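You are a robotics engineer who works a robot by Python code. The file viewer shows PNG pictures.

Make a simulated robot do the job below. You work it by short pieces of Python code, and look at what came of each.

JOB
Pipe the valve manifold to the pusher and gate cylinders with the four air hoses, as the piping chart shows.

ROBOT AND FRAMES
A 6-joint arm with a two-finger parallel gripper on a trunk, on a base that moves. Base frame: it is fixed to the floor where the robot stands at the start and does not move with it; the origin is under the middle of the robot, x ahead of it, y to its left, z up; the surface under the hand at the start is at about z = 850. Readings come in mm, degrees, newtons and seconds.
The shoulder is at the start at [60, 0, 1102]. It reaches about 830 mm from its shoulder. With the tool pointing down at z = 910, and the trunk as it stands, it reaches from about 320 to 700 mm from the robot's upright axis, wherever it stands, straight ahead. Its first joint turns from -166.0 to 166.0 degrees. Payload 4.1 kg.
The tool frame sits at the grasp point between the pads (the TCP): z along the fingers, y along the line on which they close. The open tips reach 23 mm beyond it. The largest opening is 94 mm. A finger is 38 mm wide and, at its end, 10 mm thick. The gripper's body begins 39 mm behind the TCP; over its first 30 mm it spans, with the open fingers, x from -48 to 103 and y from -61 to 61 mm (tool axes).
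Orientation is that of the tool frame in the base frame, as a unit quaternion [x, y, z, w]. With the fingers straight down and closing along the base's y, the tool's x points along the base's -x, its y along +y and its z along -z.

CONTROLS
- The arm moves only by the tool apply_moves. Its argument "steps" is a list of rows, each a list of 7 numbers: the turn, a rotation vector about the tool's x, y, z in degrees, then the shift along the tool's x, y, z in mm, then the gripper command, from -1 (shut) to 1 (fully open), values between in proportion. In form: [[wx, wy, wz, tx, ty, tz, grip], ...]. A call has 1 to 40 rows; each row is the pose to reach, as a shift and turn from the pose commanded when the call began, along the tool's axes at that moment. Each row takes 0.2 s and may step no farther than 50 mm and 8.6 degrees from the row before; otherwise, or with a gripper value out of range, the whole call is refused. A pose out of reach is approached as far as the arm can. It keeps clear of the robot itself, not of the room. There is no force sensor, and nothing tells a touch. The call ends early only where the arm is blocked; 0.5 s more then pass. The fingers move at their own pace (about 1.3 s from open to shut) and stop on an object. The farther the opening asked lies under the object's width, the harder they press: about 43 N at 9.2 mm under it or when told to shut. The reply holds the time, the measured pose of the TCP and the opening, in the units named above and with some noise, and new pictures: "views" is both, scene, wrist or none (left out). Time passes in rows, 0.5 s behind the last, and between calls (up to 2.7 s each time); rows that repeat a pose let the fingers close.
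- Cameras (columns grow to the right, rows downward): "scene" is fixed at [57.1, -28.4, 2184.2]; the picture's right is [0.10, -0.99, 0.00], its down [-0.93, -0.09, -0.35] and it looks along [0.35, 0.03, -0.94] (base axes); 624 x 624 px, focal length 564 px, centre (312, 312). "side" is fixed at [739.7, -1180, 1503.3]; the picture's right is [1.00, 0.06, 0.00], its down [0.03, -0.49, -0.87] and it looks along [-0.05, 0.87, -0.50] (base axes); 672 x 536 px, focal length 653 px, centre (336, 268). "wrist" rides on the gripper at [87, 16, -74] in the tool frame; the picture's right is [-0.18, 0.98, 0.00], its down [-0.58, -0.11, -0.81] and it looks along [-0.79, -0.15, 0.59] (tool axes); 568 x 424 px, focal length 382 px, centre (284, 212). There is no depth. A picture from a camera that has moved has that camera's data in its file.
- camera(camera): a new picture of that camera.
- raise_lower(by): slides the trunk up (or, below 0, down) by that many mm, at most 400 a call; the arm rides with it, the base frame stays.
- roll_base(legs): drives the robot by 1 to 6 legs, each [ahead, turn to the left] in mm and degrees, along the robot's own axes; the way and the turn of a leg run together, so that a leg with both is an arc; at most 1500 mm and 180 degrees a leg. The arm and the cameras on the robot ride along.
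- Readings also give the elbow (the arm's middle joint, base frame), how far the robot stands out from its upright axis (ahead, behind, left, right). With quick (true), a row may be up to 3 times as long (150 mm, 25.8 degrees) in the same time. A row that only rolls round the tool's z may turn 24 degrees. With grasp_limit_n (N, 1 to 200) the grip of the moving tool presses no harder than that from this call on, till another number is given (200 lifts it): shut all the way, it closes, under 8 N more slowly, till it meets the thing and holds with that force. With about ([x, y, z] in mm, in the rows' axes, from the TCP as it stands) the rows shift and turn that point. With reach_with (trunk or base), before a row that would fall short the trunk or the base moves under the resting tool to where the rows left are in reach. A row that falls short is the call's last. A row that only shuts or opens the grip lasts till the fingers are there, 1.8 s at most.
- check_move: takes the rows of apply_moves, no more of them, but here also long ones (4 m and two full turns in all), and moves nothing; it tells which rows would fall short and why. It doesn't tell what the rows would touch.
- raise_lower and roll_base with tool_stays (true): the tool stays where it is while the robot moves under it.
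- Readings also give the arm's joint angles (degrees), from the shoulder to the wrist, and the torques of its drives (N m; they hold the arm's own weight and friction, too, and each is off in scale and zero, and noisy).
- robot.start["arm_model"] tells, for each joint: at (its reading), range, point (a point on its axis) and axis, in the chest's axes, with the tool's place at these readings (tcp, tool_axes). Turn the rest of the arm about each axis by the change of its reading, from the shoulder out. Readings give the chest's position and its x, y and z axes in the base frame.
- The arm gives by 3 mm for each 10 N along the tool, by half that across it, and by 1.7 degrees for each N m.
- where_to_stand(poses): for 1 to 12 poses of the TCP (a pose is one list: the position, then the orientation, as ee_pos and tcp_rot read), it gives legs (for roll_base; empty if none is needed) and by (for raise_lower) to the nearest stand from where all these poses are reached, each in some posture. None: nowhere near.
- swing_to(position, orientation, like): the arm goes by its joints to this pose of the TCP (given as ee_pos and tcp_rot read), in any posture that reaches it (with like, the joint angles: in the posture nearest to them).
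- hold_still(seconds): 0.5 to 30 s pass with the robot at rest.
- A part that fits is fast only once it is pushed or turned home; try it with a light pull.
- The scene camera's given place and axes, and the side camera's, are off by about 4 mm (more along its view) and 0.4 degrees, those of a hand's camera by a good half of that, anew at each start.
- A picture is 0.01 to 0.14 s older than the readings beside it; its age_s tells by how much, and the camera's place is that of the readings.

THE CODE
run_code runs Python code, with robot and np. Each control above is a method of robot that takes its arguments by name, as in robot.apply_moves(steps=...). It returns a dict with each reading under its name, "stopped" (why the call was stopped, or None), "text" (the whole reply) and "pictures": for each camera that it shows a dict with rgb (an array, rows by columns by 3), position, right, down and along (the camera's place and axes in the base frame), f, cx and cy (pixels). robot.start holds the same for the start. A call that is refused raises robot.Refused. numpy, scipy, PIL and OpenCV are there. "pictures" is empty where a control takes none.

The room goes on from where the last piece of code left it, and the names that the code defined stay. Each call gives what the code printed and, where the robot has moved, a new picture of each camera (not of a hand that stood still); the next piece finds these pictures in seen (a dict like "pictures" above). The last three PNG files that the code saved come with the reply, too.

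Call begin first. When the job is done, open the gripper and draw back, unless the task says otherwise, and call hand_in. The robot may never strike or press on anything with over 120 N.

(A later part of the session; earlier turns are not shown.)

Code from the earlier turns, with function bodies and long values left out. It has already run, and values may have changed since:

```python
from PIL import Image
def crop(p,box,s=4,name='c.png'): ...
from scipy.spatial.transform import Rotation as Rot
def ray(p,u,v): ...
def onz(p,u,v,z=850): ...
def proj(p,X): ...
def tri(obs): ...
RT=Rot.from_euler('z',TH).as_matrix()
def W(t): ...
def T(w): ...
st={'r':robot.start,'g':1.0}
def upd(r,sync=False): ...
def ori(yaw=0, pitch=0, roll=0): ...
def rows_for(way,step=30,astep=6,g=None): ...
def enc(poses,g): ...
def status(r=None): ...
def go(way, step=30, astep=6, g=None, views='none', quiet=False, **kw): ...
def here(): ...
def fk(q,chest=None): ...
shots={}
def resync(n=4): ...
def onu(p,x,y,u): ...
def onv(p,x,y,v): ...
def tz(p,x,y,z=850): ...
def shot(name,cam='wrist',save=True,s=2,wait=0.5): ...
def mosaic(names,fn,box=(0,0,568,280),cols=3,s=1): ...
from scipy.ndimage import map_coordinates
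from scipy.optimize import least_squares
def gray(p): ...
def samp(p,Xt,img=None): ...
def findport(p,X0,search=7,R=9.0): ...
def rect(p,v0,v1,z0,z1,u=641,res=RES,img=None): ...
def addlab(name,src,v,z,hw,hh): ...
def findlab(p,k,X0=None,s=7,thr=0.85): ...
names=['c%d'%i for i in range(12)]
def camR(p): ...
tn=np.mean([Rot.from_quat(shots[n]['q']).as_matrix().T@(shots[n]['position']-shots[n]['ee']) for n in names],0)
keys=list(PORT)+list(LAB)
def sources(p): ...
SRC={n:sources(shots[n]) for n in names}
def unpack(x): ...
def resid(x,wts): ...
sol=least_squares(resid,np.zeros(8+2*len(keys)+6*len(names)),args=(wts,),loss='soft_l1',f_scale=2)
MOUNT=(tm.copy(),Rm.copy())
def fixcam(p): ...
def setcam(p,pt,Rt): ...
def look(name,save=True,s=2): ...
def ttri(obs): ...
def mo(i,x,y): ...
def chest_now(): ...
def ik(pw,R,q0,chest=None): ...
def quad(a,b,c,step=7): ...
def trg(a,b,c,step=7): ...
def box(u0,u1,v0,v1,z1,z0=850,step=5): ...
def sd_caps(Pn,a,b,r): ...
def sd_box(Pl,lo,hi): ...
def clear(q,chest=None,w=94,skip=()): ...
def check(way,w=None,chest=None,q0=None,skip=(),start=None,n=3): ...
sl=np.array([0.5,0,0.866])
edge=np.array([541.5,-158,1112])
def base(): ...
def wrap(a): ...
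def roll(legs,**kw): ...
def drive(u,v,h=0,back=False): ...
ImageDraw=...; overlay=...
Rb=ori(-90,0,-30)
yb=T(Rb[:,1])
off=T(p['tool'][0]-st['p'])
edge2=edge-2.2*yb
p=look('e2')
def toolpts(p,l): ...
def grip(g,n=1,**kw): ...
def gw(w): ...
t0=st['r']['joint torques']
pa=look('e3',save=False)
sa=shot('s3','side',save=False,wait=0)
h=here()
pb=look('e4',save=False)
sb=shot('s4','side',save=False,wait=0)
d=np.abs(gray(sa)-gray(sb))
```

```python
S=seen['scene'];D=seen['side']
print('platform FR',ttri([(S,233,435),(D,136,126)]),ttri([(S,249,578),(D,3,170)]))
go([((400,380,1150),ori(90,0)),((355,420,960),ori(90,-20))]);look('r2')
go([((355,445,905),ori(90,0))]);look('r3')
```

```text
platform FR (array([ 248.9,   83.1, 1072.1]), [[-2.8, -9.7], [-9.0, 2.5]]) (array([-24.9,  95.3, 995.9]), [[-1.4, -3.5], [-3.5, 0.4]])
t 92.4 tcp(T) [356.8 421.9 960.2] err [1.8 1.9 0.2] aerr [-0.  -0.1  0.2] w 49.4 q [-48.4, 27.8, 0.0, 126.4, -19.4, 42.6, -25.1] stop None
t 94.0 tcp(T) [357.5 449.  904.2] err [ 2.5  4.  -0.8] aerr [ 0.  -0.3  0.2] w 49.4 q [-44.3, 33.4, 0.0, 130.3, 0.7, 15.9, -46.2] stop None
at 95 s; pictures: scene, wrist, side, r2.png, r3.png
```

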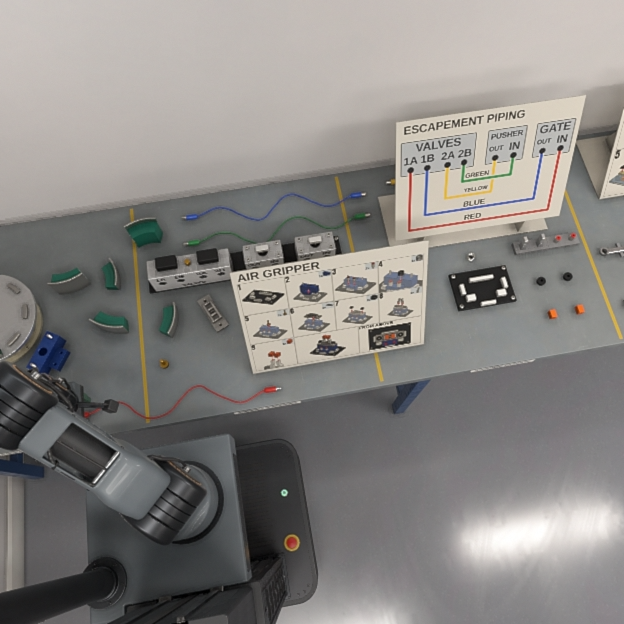

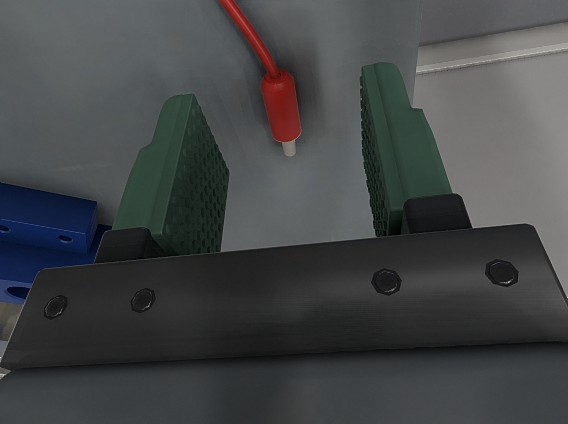

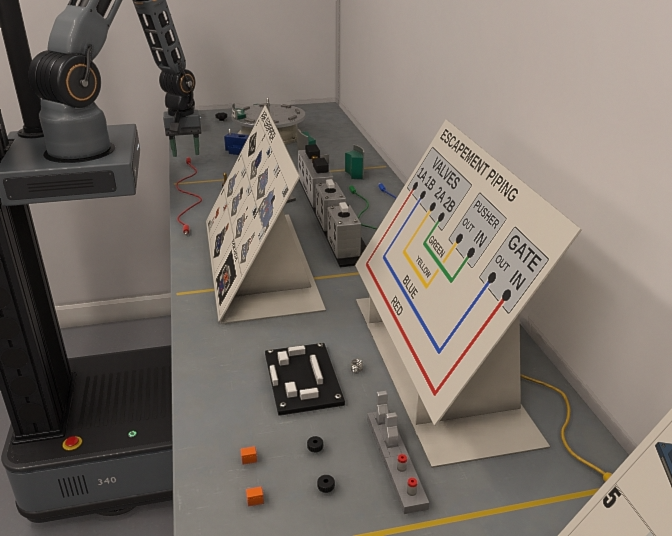

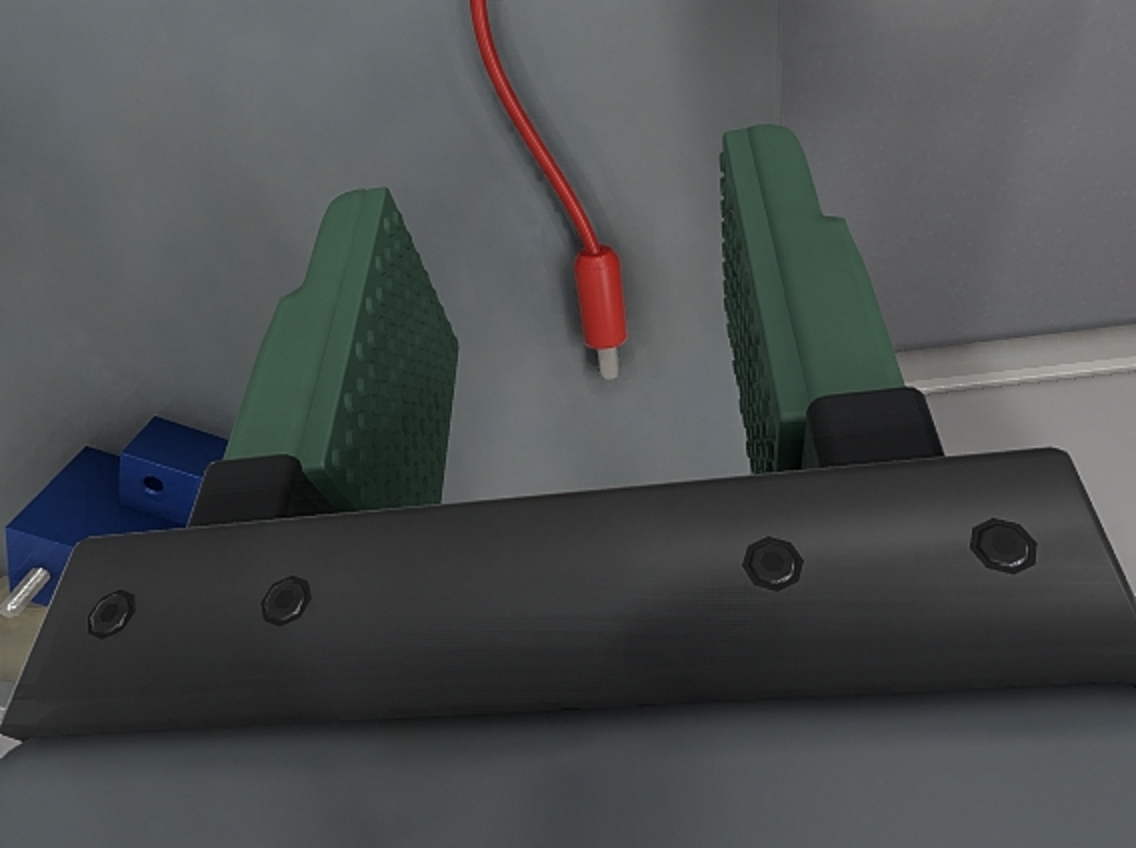

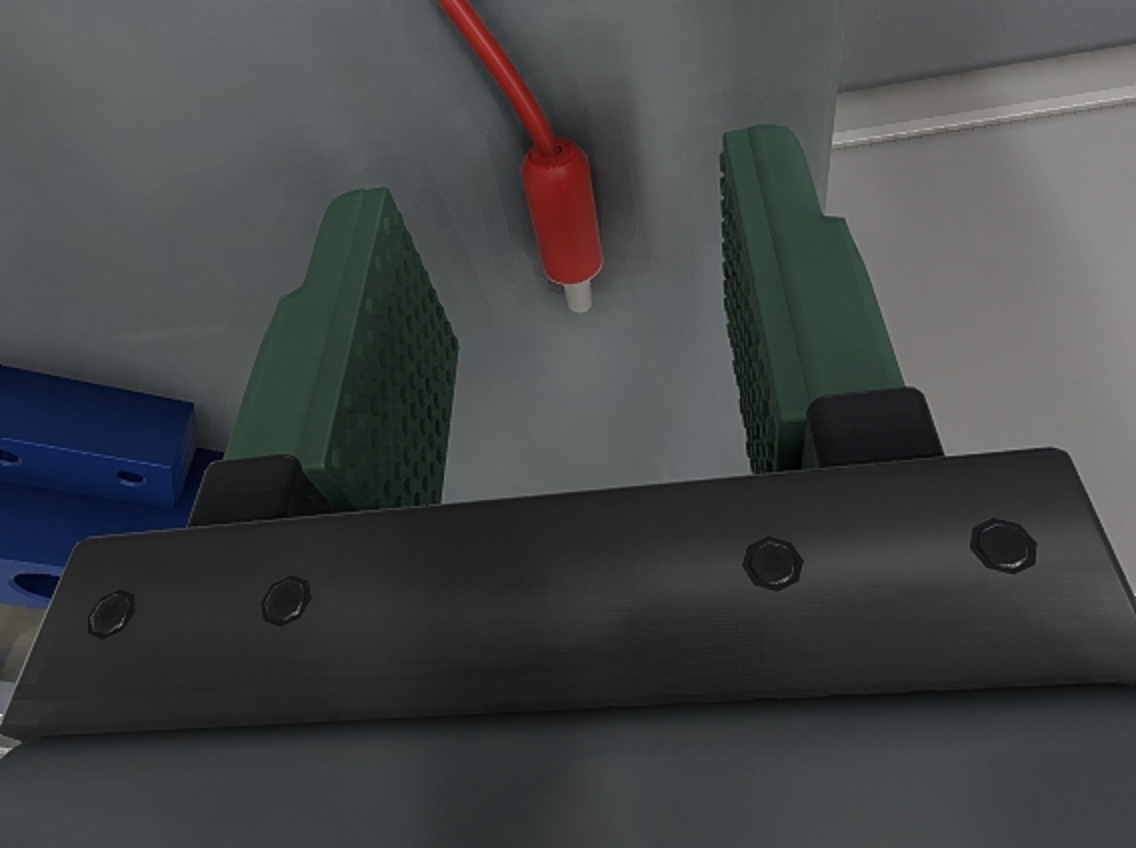

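```python
go([((355,445,930),ori(45,0)),((350,465,915),ori(0,0))],g=1);look('r4')
crop(shots['r4'],(180,40,420,200),5,'a.png')
```

```text
t 98.1 tcp(T) [351.6 470.4 914.8] err [ 1.6  5.4 -0.2] aerr [ 0.  -0.2  0. ] w 93.9 q [-47.7, 32.7, 0.0, 128.2, -0.4, 19.0, 48.1] stop None
at 99 s; pictures: scene, wrist, side, r4.png, a.png
```

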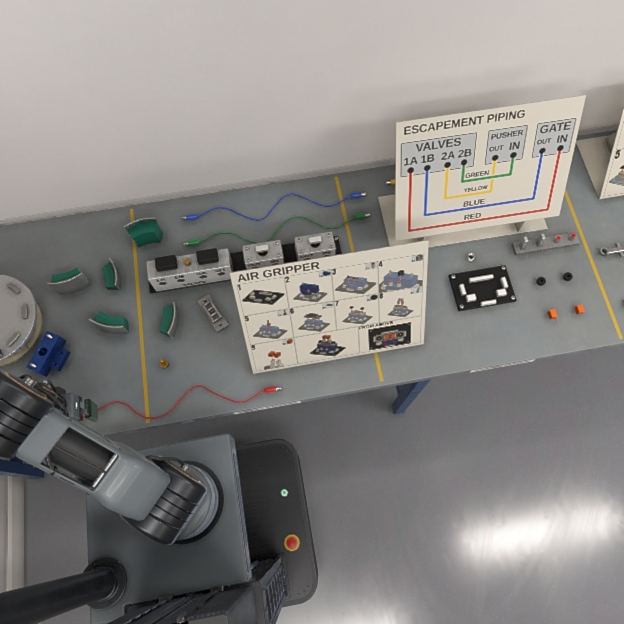

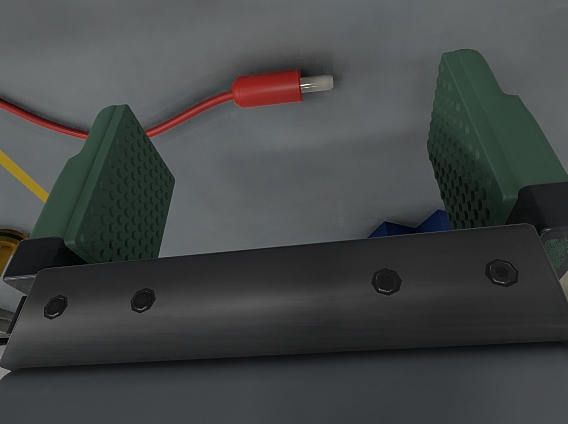

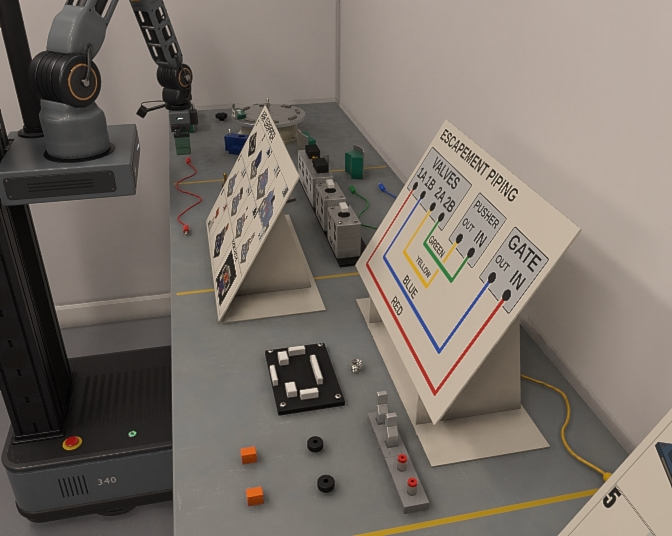

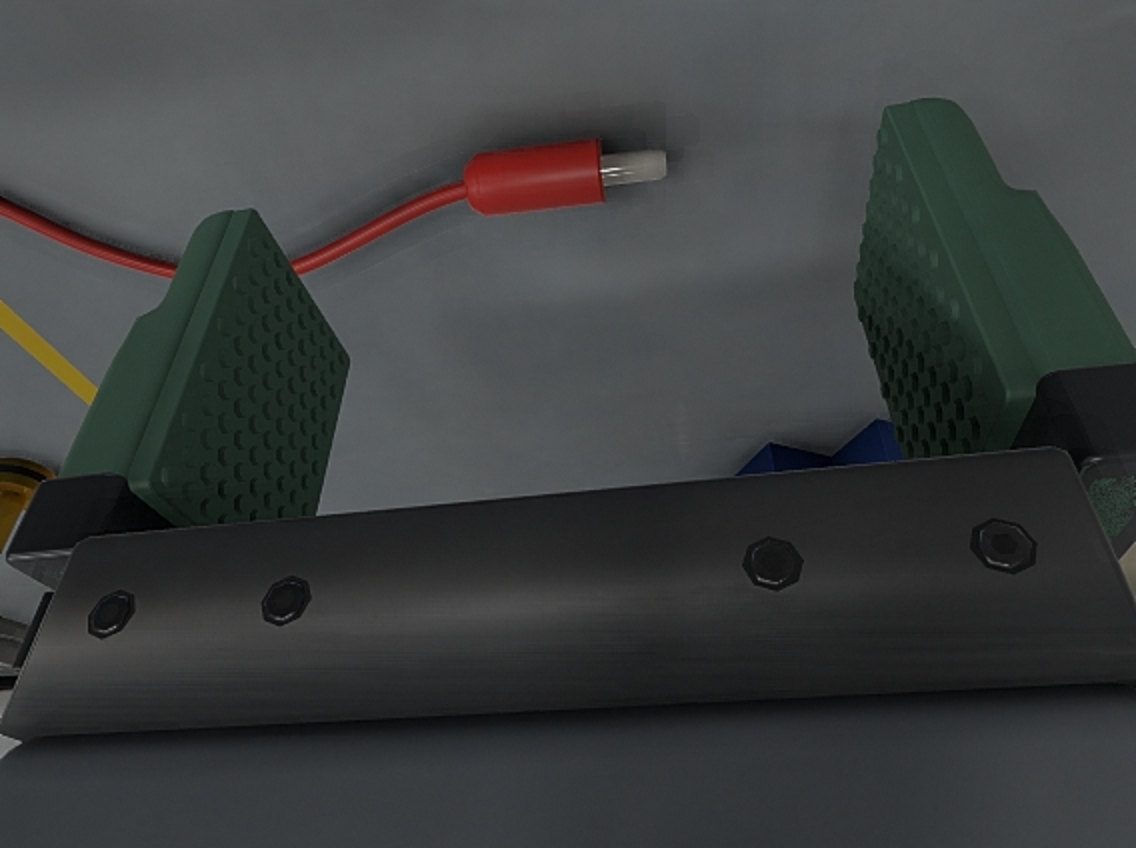

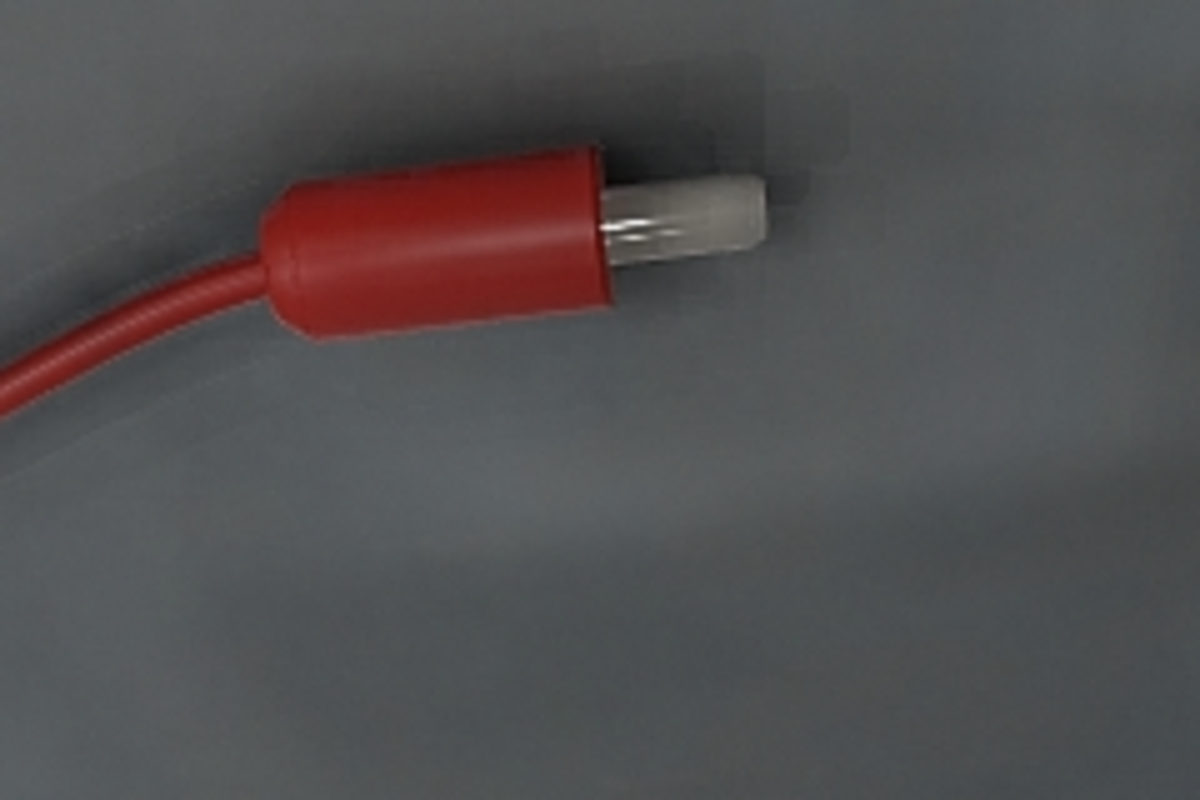

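```python
from scipy.spatial import ConvexHull
def chroma(p,col):
    a=p['rgb'].astype(float);r,g,b=a[...,0],a[...,1],a[...,2]
    if col=='red': return r-np.maximum(g,b)
    if col=='blue': return b-np.maximum(r,g)*0.5-r*0.5
    if col=='green': return g-np.maximum(r,b)
    if col=='yellow': return np.minimum(r,g)-b
SH=dict(R=7.0,L1=26.,L2=30.,r2=4.,pr=3.3,pl=14.)
def frame(d):
    d=d/np.linalg.norm(d);e1=np.cross([0,0,1.],d) if abs(d[2])<0.9 else np.cross([1.,0,0],d);e1/=np.linalg.norm(e1);return d,e1,np.cross(d,e1)
ang=np.linspace(0,2*np.pi,72,endpoint=False)
def circ(F,d,s,r):
    d,e1,e2=frame(d);return F+d*s+r*(np.cos(ang)[:,None]*e1+np.sin(ang)[:,None]*e2)
def bodyhull(p,F,d,sh):
    uv=proj(p,W(np.vstack([circ(F,d,-0.3,sh['R']),circ(F,d,0,sh['R']-0.3),circ(F,d,-sh['L1'],sh['R']),circ(F,d,-sh['L2'],sh['r2'])])));return uv,ConvexHull(uv)
def hulldist(h,pts): return (pts@h.equations[:,:2].T+h.equations[:,2]).max(1)
def edgepts(p,F,d,col,sh,rng=4.0,minc=10):
    uv,h=bodyhull(p,F,d,sh);poly=uv[h.vertices];poly=np.vstack([poly,poly[:1]])
    s=np.r_[0,np.cumsum(np.linalg.norm(np.diff(poly,axis=0),axis=1))];t=np.arange(0,s[-1],1.5)
    q=np.c_[np.interp(t,s,poly[:,0]),np.interp(t,s,poly[:,1])]
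    nn=h.equations[(q@h.equations[:,:2].T+h.equations[:,2]).argmax(1),:2]
    o=np.arange(-rng,rng+.01,0.25);C=chroma(p,col);Q=q[:,None]+nn[:,None]*o[None,:,None]
    pr=map_coordinates(C,[Q[...,1]-.5,Q[...,0]-.5],order=1,mode='nearest');out=[]
    for i in range(len(q)):
        gr=pr[i,:-4]-pr[i,4:];j=gr.argmax()
        if j<3 or j>len(gr)-4: continue
        hi=pr[i,max(j-3,0)];lo=pr[i,min(j+7,len(o)-1)]
        if hi-lo<minc or lo>0.45*hi+3: continue
        w=np.clip(gr[j-3:j+4],0,None)**2;oo=(w*(o[j-3:j+4]+0.5)).sum()/w.sum();out.append(q[i]+nn[i]*oo)
    return np.array(out).reshape(-1,2)
def dvec(yaw,pit): return np.array([np.cos(np.radians(yaw))*np.cos(np.radians(pit)),np.sin(np.radians(yaw))*np.cos(np.radians(pit)),np.sin(np.radians(pit))])
def plugoverlay(p,F,d,fn,s=5,pad=35):
    uv,h=bodyhull(p,F,d,SH);u2=proj(p,W(np.vstack([circ(F,d,0,SH['pr']),circ(F,d,SH['pl']-0.5,SH['pr']),circ(F,d,SH['pl'],SH['pr']-0.5)])));h2=ConvexHull(u2)
    al=np.vstack([uv,u2]);x0,y0=(al.min(0)-pad).astype(int);x1,y1=(al.max(0)+pad).astype(int)
    im=Image.fromarray(np.clip(p['rgb']*1.4,0,255).astype(np.uint8)).crop((x0,y0,x1,y1));im=im.resize((im.width*s,im.height*s),Image.BICUBIC);dr=ImageDraw.Draw(im)
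    for a,hh in((uv,h),(u2,h2)):
        q=(a[np.r_[hh.vertices,hh.vertices[0]]]-[x0,y0])*s;dr.line([tuple(z) for z in q],fill=(0,255,255))
    if fn: im.save(fn)
    return im
def hcat(ims,fn):
    M=Image.new('RGB',(sum(i.width for i in ims),max(i.height for i in ims)));x=0
    for i in ims: M.paste(i,(x,0));x+=i.width
    M.save(fn)
r2,r3,r4=shots['r2'],shots['r3'],shots['r4']
np.set_printoptions(precision=2,suppress=True,linewidth=150)
F0=tz(r4,301,85.5,857);print(F0,tz(r4,333,82,857),tz(r4,234,93.5,857),ttri([(r4,333,82),(r3,290,152),(r2,304.7,187.5)]))
vs=[r2,r3,r4]
x=np.r_[F0,90,0,7,26,30,4,np.zeros(9)]
def shp(x): return dict(R=x[5],L1=x[6],L2=x[7],r2=x[8])
for it in range(4):
    E=[edgepts(p,x[:3]+x[9+3*i:12+3*i],dvec(*x[3:5]),'red',shp(x),rng=6 if it<2 else 3) for i,p in enumerate(vs)]
    def f(x): return np.concatenate([hulldist(bodyhull(p,x[:3]+x[9+3*i:12+3*i],dvec(*x[3:5]),shp(x))[1],E[i])/0.4 for i,p in enumerate(vs)]+[x[9:]/0.25])
    x=least_squares(f,x,loss='soft_l1').x
print(x,[len(e) for e in E],f(x).std())
SH.update(shp(x))
hcat([plugoverlay(p,x[:3]+x[9+3*i:12+3*i],dvec(*x[3:5]),None,pad=15) for i,p in enumerate(vs)],'a.png')
```

```text
[360.35 473.31 857.  ] [361.06 486.27 857.  ] [359.14 445.33 857.  ] (array([363.39, 486.26, 853.88]), [[-0.1, 0.2], [-0.1, -0.5], [0.1, 0.4]])
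[362.42 472.86 854.65  87.76   0.07   6.41  24.77  27.95   4.52   0.05  -0.13  -0.01   0.12   0.3    0.32  -0.21  -0.08  -0.29] [84, 119, 121] 0.5757030450022531
at 99 s; pictures: a.png
```

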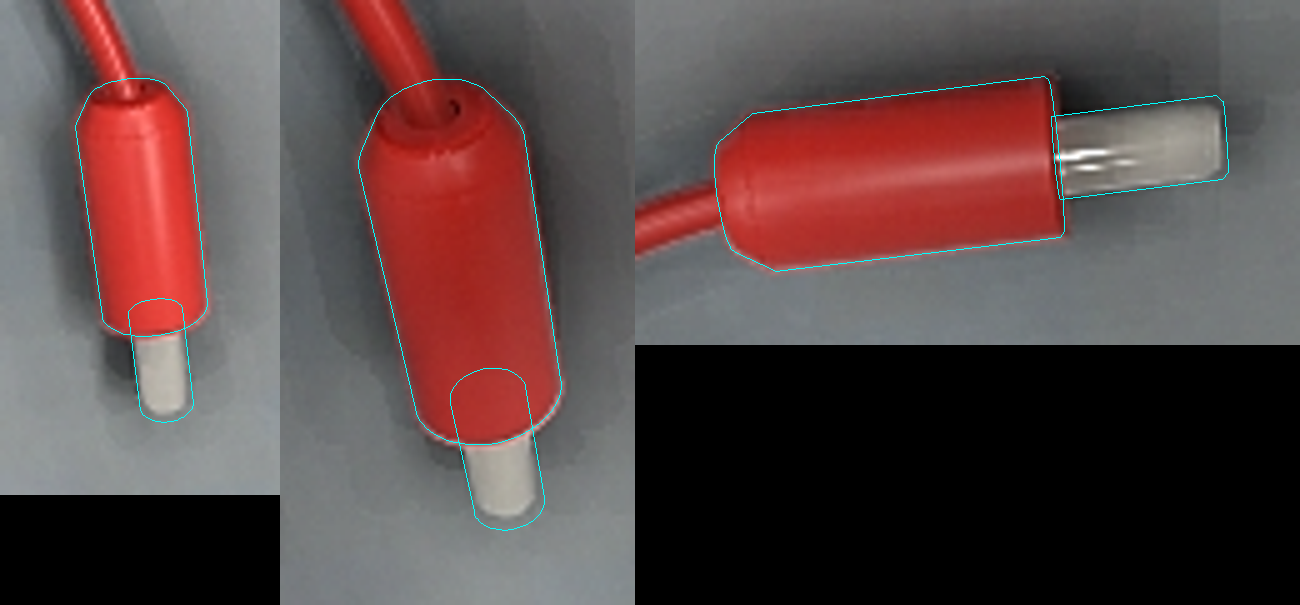

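```python
SH.update(R=6.42,pr=2.9,pl=13.2)
def tcam(p,y=0):
    q=dict(p);q['position']=MOUNT[0]+np.array([0,y,0]);q['right'],q['down'],q['along']=MOUNT[1].T;return q
def br(p,box,s=6,g=2.2):
    im=Image.fromarray(np.clip(p['rgb']*g,0,255).astype(np.uint8)).crop(box);return im.resize((im.width*s,im.height*s),Image.BICUBIC)
ims=[]
for p,w,bx in((r3,49.4,(140,80,250,260)),(r4,93.9,(80,90,190,270))):
    im=br(p,bx);d=ImageDraw.Draw(im)
    uv=(proj(tcam(p),np.array([(19,-w/2,-30),(19,-w/2,23),(-19,-w/2,23),(-19,-w/2,-30)]))-bx[:2])*6
    d.line([tuple(a) for a in uv],fill=(255,0,255));ims.append(im)
hcat(ims,'a.png')
```

```text
at 99 s; pictures: a.png
```

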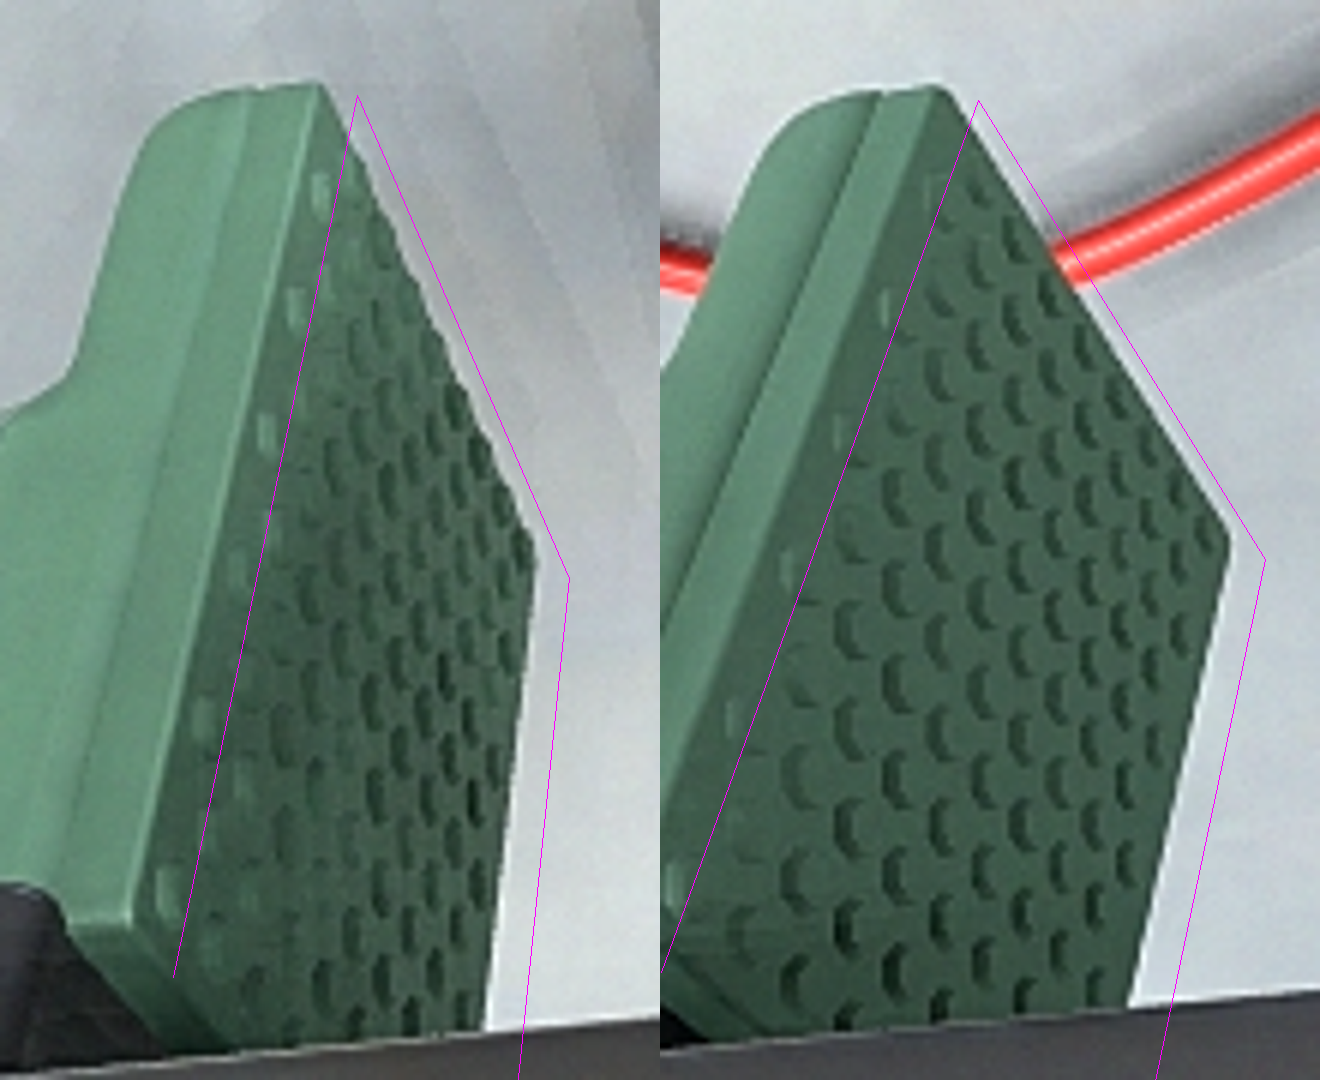

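```python
pts=[(49.4,-1,19,193.3,93.8),(49.4,-1,-19,229.3,172.5),(49.4,1,19,362,65.5),(93.9,-1,19,127,104),(93.9,-1,-19,175.2,179.5),(93.9,1,19,443,52.5)]
def f(x):
    q=tcam(r3);q['position']=q['position']+x[:3]
    return np.concatenate([proj(q,np.array([sx,s*(w/2+x[3]),23]))-[a,b] for w,s,sx,a,b in pts])
so=least_squares(f,np.zeros(4));print(so.x,so.fun)
```

```text
[ 0.09  1.06 -2.14  1.53] [-0.53 -0.65 -0.19  0.77  0.72 -0.13  0.3  -0.15  0.53  0.61 -0.72 -0.13]
at 99 s; pictures: none, as the robot has not moved
```

```python
tprior=np.array([87.1,15.8,-77.4])
def resid2(x,wts):
    r=resid(x,wts);r[-6:-3]=(tn+x[:3]-tprior)/0.15;return r
wts=dict(cam=(0.7,0.08),ee=(0.7,0.08))
sol=least_squares(resid2,sol.x,args=(wts,),loss='soft_l1',f_scale=2)
tm,Rm,L,poses=unpack(sol.x);print(tm,sol.x[:8]);MOUNT=(tm.copy(),Rm.copy()); LM={k:L[i].copy() for i,k in enumerate(keys)};print(LM)
for s in ['cam','ee','fk','cmd']:
    E=np.array([np.r_[T(poses[n][0]-SRC[n][s][0]),T(Rot.from_matrix(poses[n][1]@SRC[n][s][1].T).as_rotvec()*57.3)] for n in names]);print(s,E.mean(0),E.std(0))
def fixcam(p):
    s=sources(p)
    pt=(s['cam'][0]+s['ee'][0]+s['fk'][0]+[0,0,0.7])/3
    Rt=Rot.from_matrix([s[k][1] for k in('cam','ee','fk')]).mean().as_matrix()
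    return setcam(p,pt,Rt)
for n in names: shots[n]=setcam(shots[n+'_raw'],*poses[n])
for n in ['r2','r3','r4','r1','b1','b2']: shots[n]=fixcam(shots[n+'_raw'])
def fitplug(p,F,yaw,col,z=856.5,zs=0.3,pit=0,ps=1.0,minc=10):
    x=np.r_[F[:2],z,yaw,pit]
    for rng in (9,6,4,3):
        E=edgepts(p,x[:3],dvec(*x[3:]),col,SH,rng=rng,minc=minc)
        f=lambda x:np.r_[hulldist(bodyhull(p,x[:3],dvec(*x[3:]),SH)[1],E)/0.4,(x[2]-z)/zs*3,(x[4]-pit)/ps*3]
        so=least_squares(f,x,loss='soft_l1');x=so.x
    return x,len(E),np.median(np.abs(so.fun))*0.4
for n in ['r2','r3','r4']: print(fitplug(shots[n],[362,473],88,'red',zs=3))
```

```text
[ 87.12  15.76 -77.36] [ 0.02  0.72 -2.98 -0.2  -0.22 -0.    2.04  0.18]
{'1A': array([643.31, 237.32, 899.64]), '1B': array([643.17, 191.97, 899.65]), '2A': array([642.99, 136.61, 899.68]), '2B': array([642.85,  91.37, 899.69]), 'PO': array([642.58,   5.96, 899.76]), 'PI': array([642.42, -44.23, 899.78]), 'lA': array([643.29, 230.72, 920.84]), 'l1B': array([643.17, 192.2 , 921.01]), 'l2A': array([642.99, 136.69, 921.19]), 'l2B': array([642.85,  91.56, 921.33]), 'lVAL': array([643.13, 180.15, 870.75]), 'lVES': array([643.04, 149.77, 870.82]), 'lIN': array([642.42, -43.87, 921.54]), 'lHER': array([642.45, -33.75, 870.46])}
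cam [-0.03  0.14 -0.04 -0.   -0.    0.  ] [0.63 0.45 0.68 0.05 0.05 0.05]
ee [ 0.01 -0.12  0.03  0.01  0.    0.  ] [0.54 0.58 0.59 0.05 0.05 0.04]
fk [-0.42 -0.41  0.99 -0.   -0.03  0.01] [0.2  0.34 0.42 0.05 0.06 0.05]
cmd [ 1.57  0.61 -0.54  0.18 -0.11  0.01] [0.75 0.92 0.57 0.15 0.08 0.11]
(array([361.91, 473.32, 856.59,  87.7 ,   0.01]), 85, np.float64(0.17829863152161352))
(array([361.91, 473.32, 856.73,  87.67,   0.07]), 119, np.float64(0.17815818393432892))
(array([362.4 , 473.84, 856.08,  87.35,  -0.26]), 121, np.float64(0.1953153859845429))
at 99 s; pictures: none, as the robot has not moved
```

```python
FX=21.0;ZT=874.3
def relplug(p,x):
    pt,Rt=p['tool'];return Rt.T@(W(x[:3])-pt),Rt.T@W(dvec(*x[3:5]))
def servo_to(p,Pt,Rd,step=10,quiet=True):
    # command so that the true tool pose (as estimated in picture p) becomes Pt (table frame), Rd
    pt,Rt=p['tool'];c,Rc=p['cmd']
    return go([(Pt+T(c-pt),Rd@Rt.T@Rc)],step=step,quiet=quiet)
def pick(col,F,yaw,roll=0,w=40,tag='k',close=True,hover=True,zs=3):
    F=np.array(F,float)[:2]
    def target(x,dz):
        Rd=ori(x[3],0,roll);Rt=RT.T@Rd
        return x[:3]+Rt@[FX,0,-(ZT-856.5)]-Rt[:,2]*dz,Rd
    x=np.r_[F,856.5,yaw,0]
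    if hover:
        go([target(x,30)],g=gw(w),quiet=True)
    ims=[]
    for i,dz in enumerate((8,0,0)):
        p=look(tag+str(i),save=False)
        x,n,e=fitplug(p,x[:2],x[3],col,zs=zs);a,b=relplug(p,x);print('plug',x,n,round(e,2),'in tool',a,b)
        ims.append(plugoverlay(p,x[:3],dvec(*x[3:5]),None,s=4,pad=20))
        if n<50 or e>0.45 or abs(x[2]-856.5)>2.5: hcat(ims,'pick.png');raise RuntimeError('bad fit')
        if i<2 or np.linalg.norm(a-[-FX,0,ZT-856.5])>0.8: servo_to(p,*target(x,dz))
    hcat(ims,'pick.png')
    st['pre']=(a,b)
    if close: grip(gw(17));grip(-1,2)
    return x
go([((362,452,930),ori(45,0))],g=gw(40))
x=pick('red',(362,473.4),87.6)
p=look('h0',save=False);br(p,(200,40,360,230),6,1.8).save('a.png')
```

```text
t 100.6 tcp(T) [365.28 455.04 930.7 ] err [3.28 3.04 0.7 ] aerr [-0.14 -0.22  0.07] w 39.8 q [-44.4, 29.7, 0.0, 129.1, 0.3, 21.0, -0.9] stop None
plug [362.23 473.22 857.05  87.75   0.22] 127 0.19 in tool [-15.93   1.42  46.65] [-1.  0. -0.]
plug [362.15 472.33 857.    87.77   0.14] 126 0.18 in tool [-21.73  -0.5   25.5 ] [-1.  0. -0.]
plug [362.49 472.55 857.21  87.7    0.08] 129 0.2 in tool [-20.71   0.3   17.99] [-1. -0. -0.]
t 106.7 tcp(T) [362.58 452.18 874.8 ] err [ 2.49  3.95 -0.99] aerr [ 0.22 -0.18  0.13] w 16.8 q [-44.7, 39.6, 0.0, 127.5, -1.4, 12.7, -42.0] stop None
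t 107.7 tcp(T) [362.83 453.04 875.2 ] err [ 2.74  4.82 -0.59] aerr [ 0.22 -0.18  0.13] w 11.3 q [-44.7, 39.6, 0.0, 127.5, -1.4, 12.7, -41.9] stop None
at 108 s; pictures: scene, wrist, side, pick.png, a.png
```

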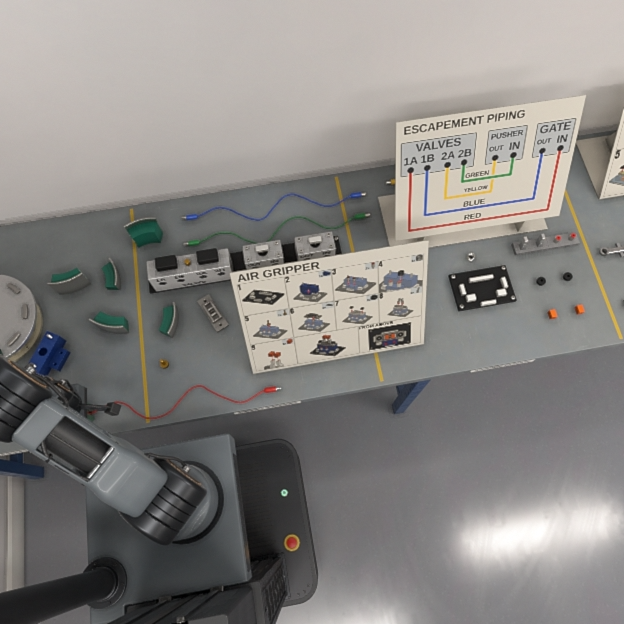

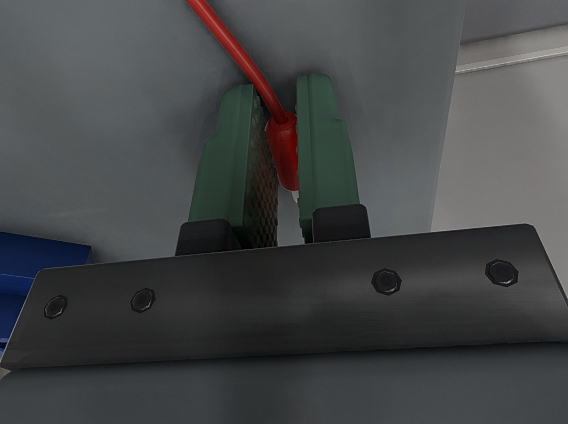

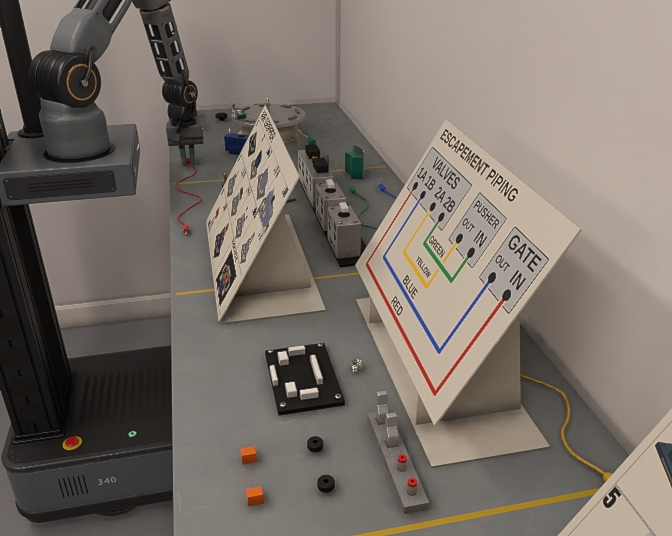

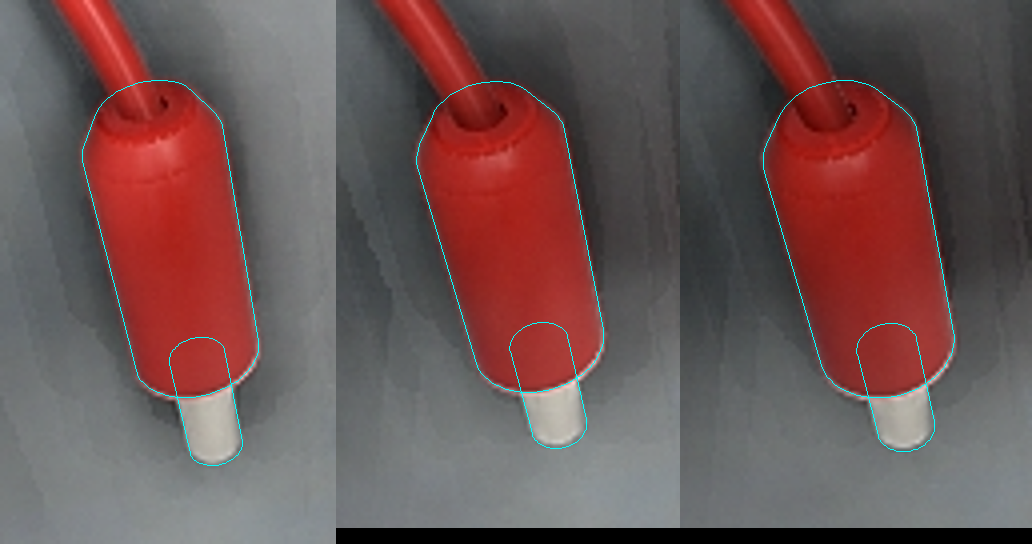

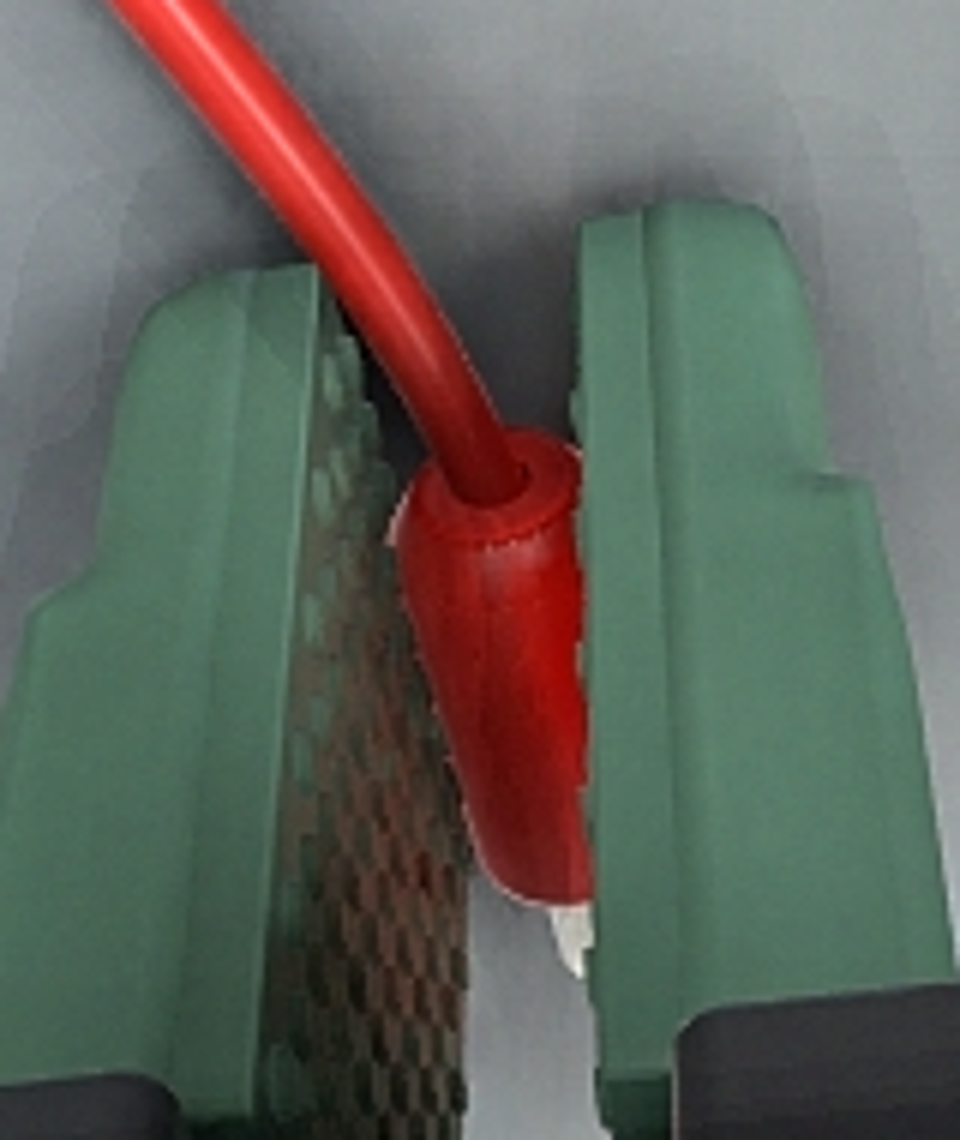

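```python
def heldcam(p):
    # camera expressed so that 'table frame' coordinates are tool coordinates
    q=dict(p);q['position']=W(MOUNT[0]);q['right'],q['down'],q['along']=(RT@MOUNT[1]).T;return q
def fitheld(p,col,pre=None,fn='held.png',minc=10):
    a,b=st['pre'] if pre is None else pre
    q=heldcam(p);x0=np.r_[a[0],0,a[2],180,0];x=x0.copy();sig=np.array([1.0,0.2,0.7,0.5,3])
    for rng in (5,4,3):
        E=edgepts(q,x[:3],dvec(*x[3:]),col,SH,rng=rng,minc=minc);E=E[E[:,0]<294]
        f=lambda x:np.r_[hulldist(bodyhull(q,x[:3],dvec(*x[3:]),SH)[1],E)/0.5,(x-x0)/sig]
        so=least_squares(f,x,loss='soft_l1');x=so.x
    im=plugoverlay(q,x[:3],dvec(*x[3:]),fn,s=7,pad=18)
    print('held',x,len(E),round(np.median(np.abs(so.fun))*0.5,2),'tip',x[:3]+dvec(*x[3:])*SH['pl']);return x
fitheld(shots['h0'],'red')
h=here();way=[(h+(0,5,6),None),(h+(-4,150,6),None)]
check(way)
go(way,step=12)
p=look('h1');fitheld(p,'red')
```

```text
held [-21.26  -0.25  18.01 179.97  -2.19] 67 0.22 tip [-34.45  -0.24  17.51]
ik err 0.0 dq 5 q [-59.  48.   0. 103.  -0.  29. -29.] [(10, 'others', 'body', [360.0, 453.0, 882.0]), (105, 'brass', 'cam', [360.0, 453.0, 882.0]), (170, 'greenF', 'cam', [360.0, 453.0, 882.0])]
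t 111.5 tcp(T) [358.07 603.69 880.  ] err [ 1.98  5.47 -1.79] aerr [ 0.2  -0.02  0.13] w 11.3 q [-58.6, 48.5, 0.0, 102.3, -0.8, 29.0, -28.7] stop None
held [-21.04  -0.32  17.99 180.18  -1.67] 68 0.21 tip [-34.23  -0.37  17.6 ]
at 112 s; pictures: scene, wrist, side, h1.png, held.png
```

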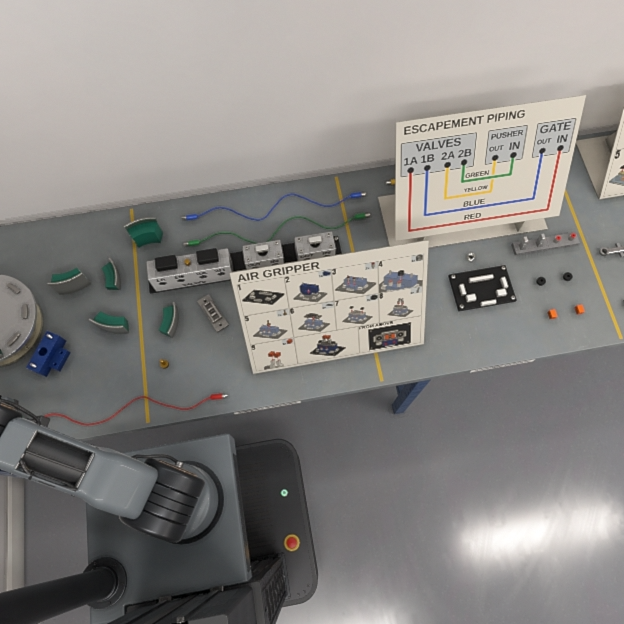

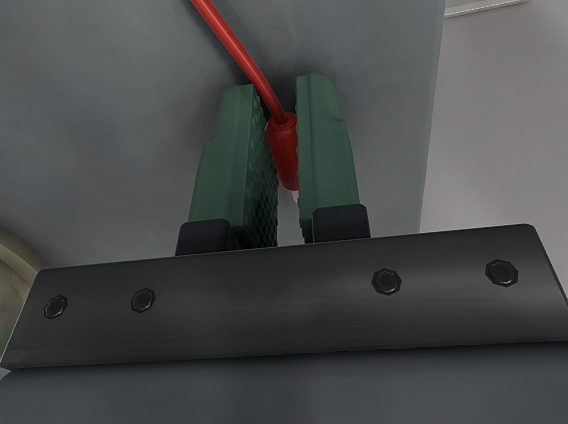

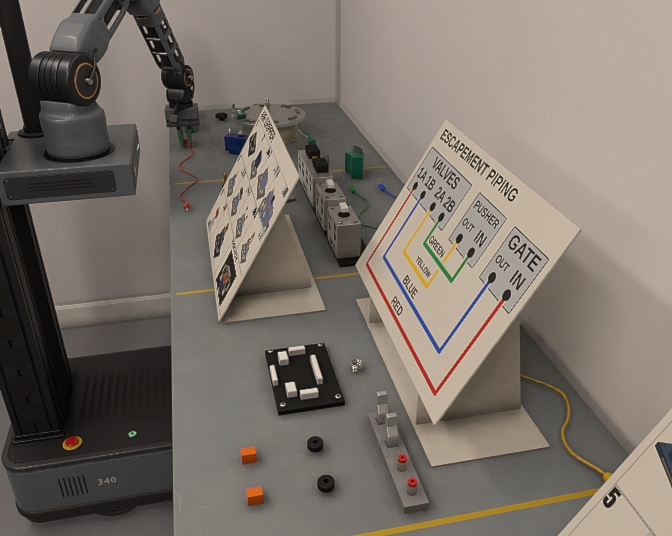

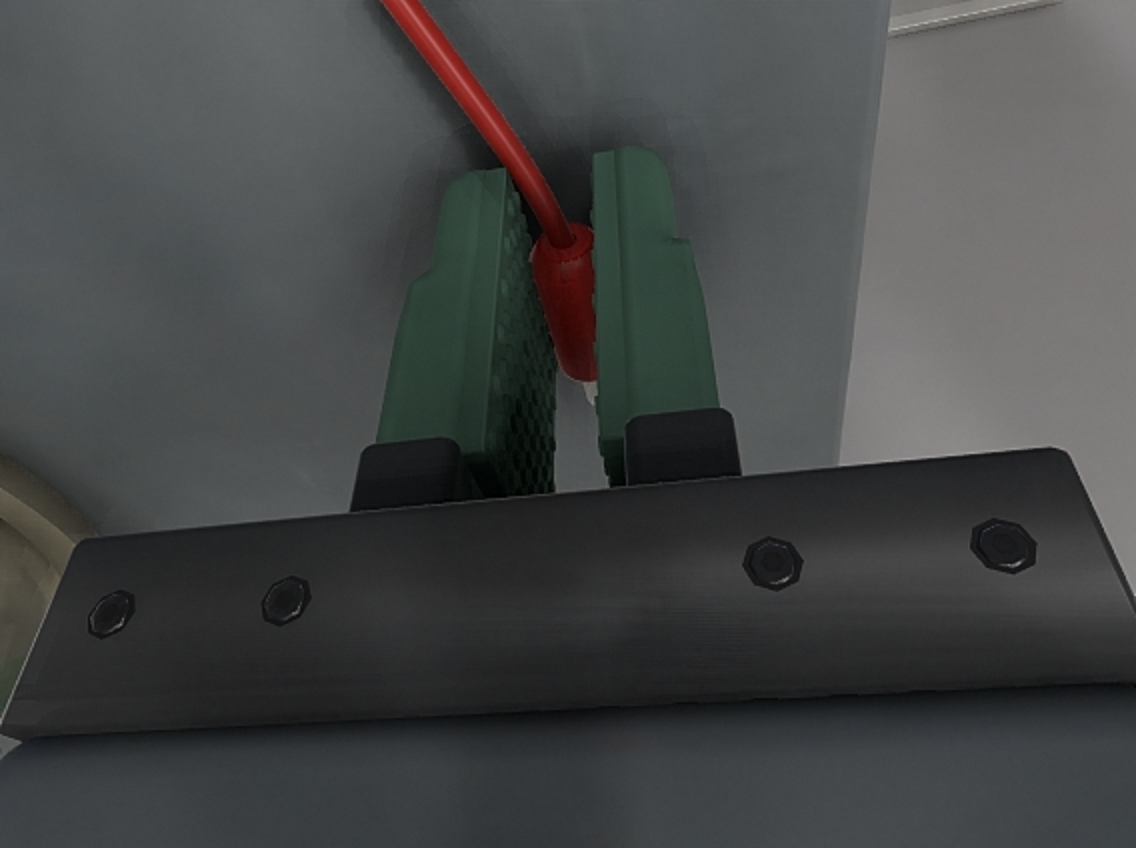

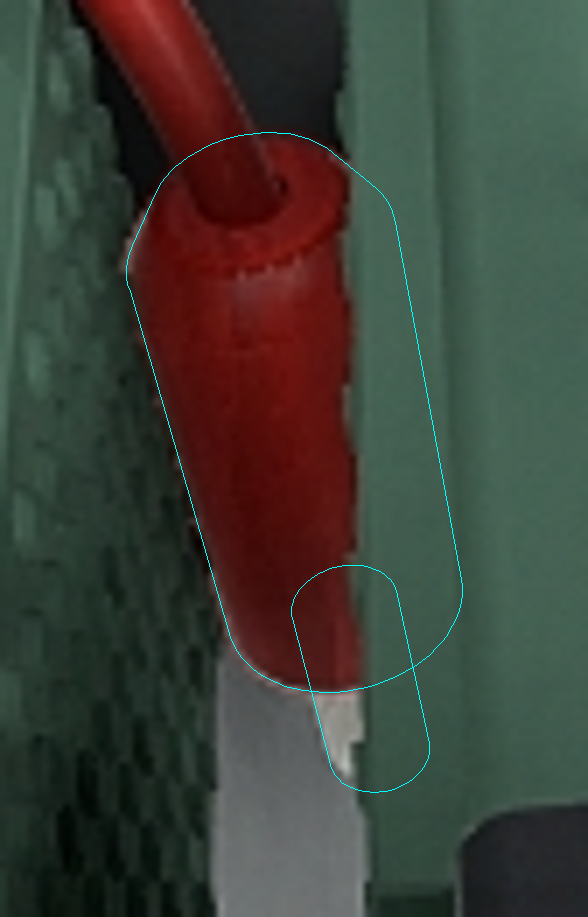

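```python
h=here();go([(h+(0,0,-4.5),None)],quiet=True);grip(gw(30))
go([(h+(-5,0,120),None),((420,400,1200),ori(45,0)),((430,215,1330),ori(0,0))],g=gw(30))
roll([[140,0]])
resync(1)
way=[((540,0,1290),ori(-45,0,-15)),(edge2+sl*45,Rb)]
c=check(way,w=60)
if c[0]>15 and c[1]<1:
    go(way,g=gw(60));p=look('e5',save=False)
    overlay(p,[[edge2+(0,40,0),edge2+(0,-200,0)]],'e2.png',4,(200,0,400,260))
```

```text
t 113.5 tcp(T) [359.07 601.74 877.  ] err [ 2.98  3.51 -0.29] aerr [ 0.22 -0.18  0.13] w 30.4 q [-58.5, 49.0, 0.0, 102.3, -0.8, 28.5, -28.8] stop None
t 118.6 tcp(T) [ 431.86  217.07 1328.1 ] err [ 1.86  2.07 -1.9 ] aerr [-0.55 -0.19  0.02] w 30.4 q [-0.1, -11.5, 0.0, 101.4, 0.4, 89.9, 0.2] stop None
base (array([ 199.94,  215.85, 1155.5 ]), np.float64(0.004424747087896101)) None
t 119.9 tcp(T) [ 569.35  218.74 1327.7 ] err [ 0.52  3.39 -3.66] aerr [-0.3 -0.2 -0.1] w 30.4 q [-0.3, -11.6, 0.0, 101.5, 0.3, 89.9, 0.2] stop None
ik err 0.0 dq 5 q [ 44.  36.   0.  75. -20.  92.  49.] [(34, 'board', 'fing', [562.0, -158.0, 1152.0]), (170, 'rail', 'fing', [562.0, -158.0, 1152.0]), (194, 'chart', 'body', [562.0, -158.0, 1152.0])]
t 124.1 tcp(T) [ 562.13 -158.69 1152.7 ] err [ 0.04 -0.69  0.63] aerr [0.   0.38 0.16] w 60.3 q [43.9, 35.8, 0.0, 74.3, -20.0, 92.5, 49.4] stop None
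at 125 s; pictures: scene, wrist, side, e2.png
```

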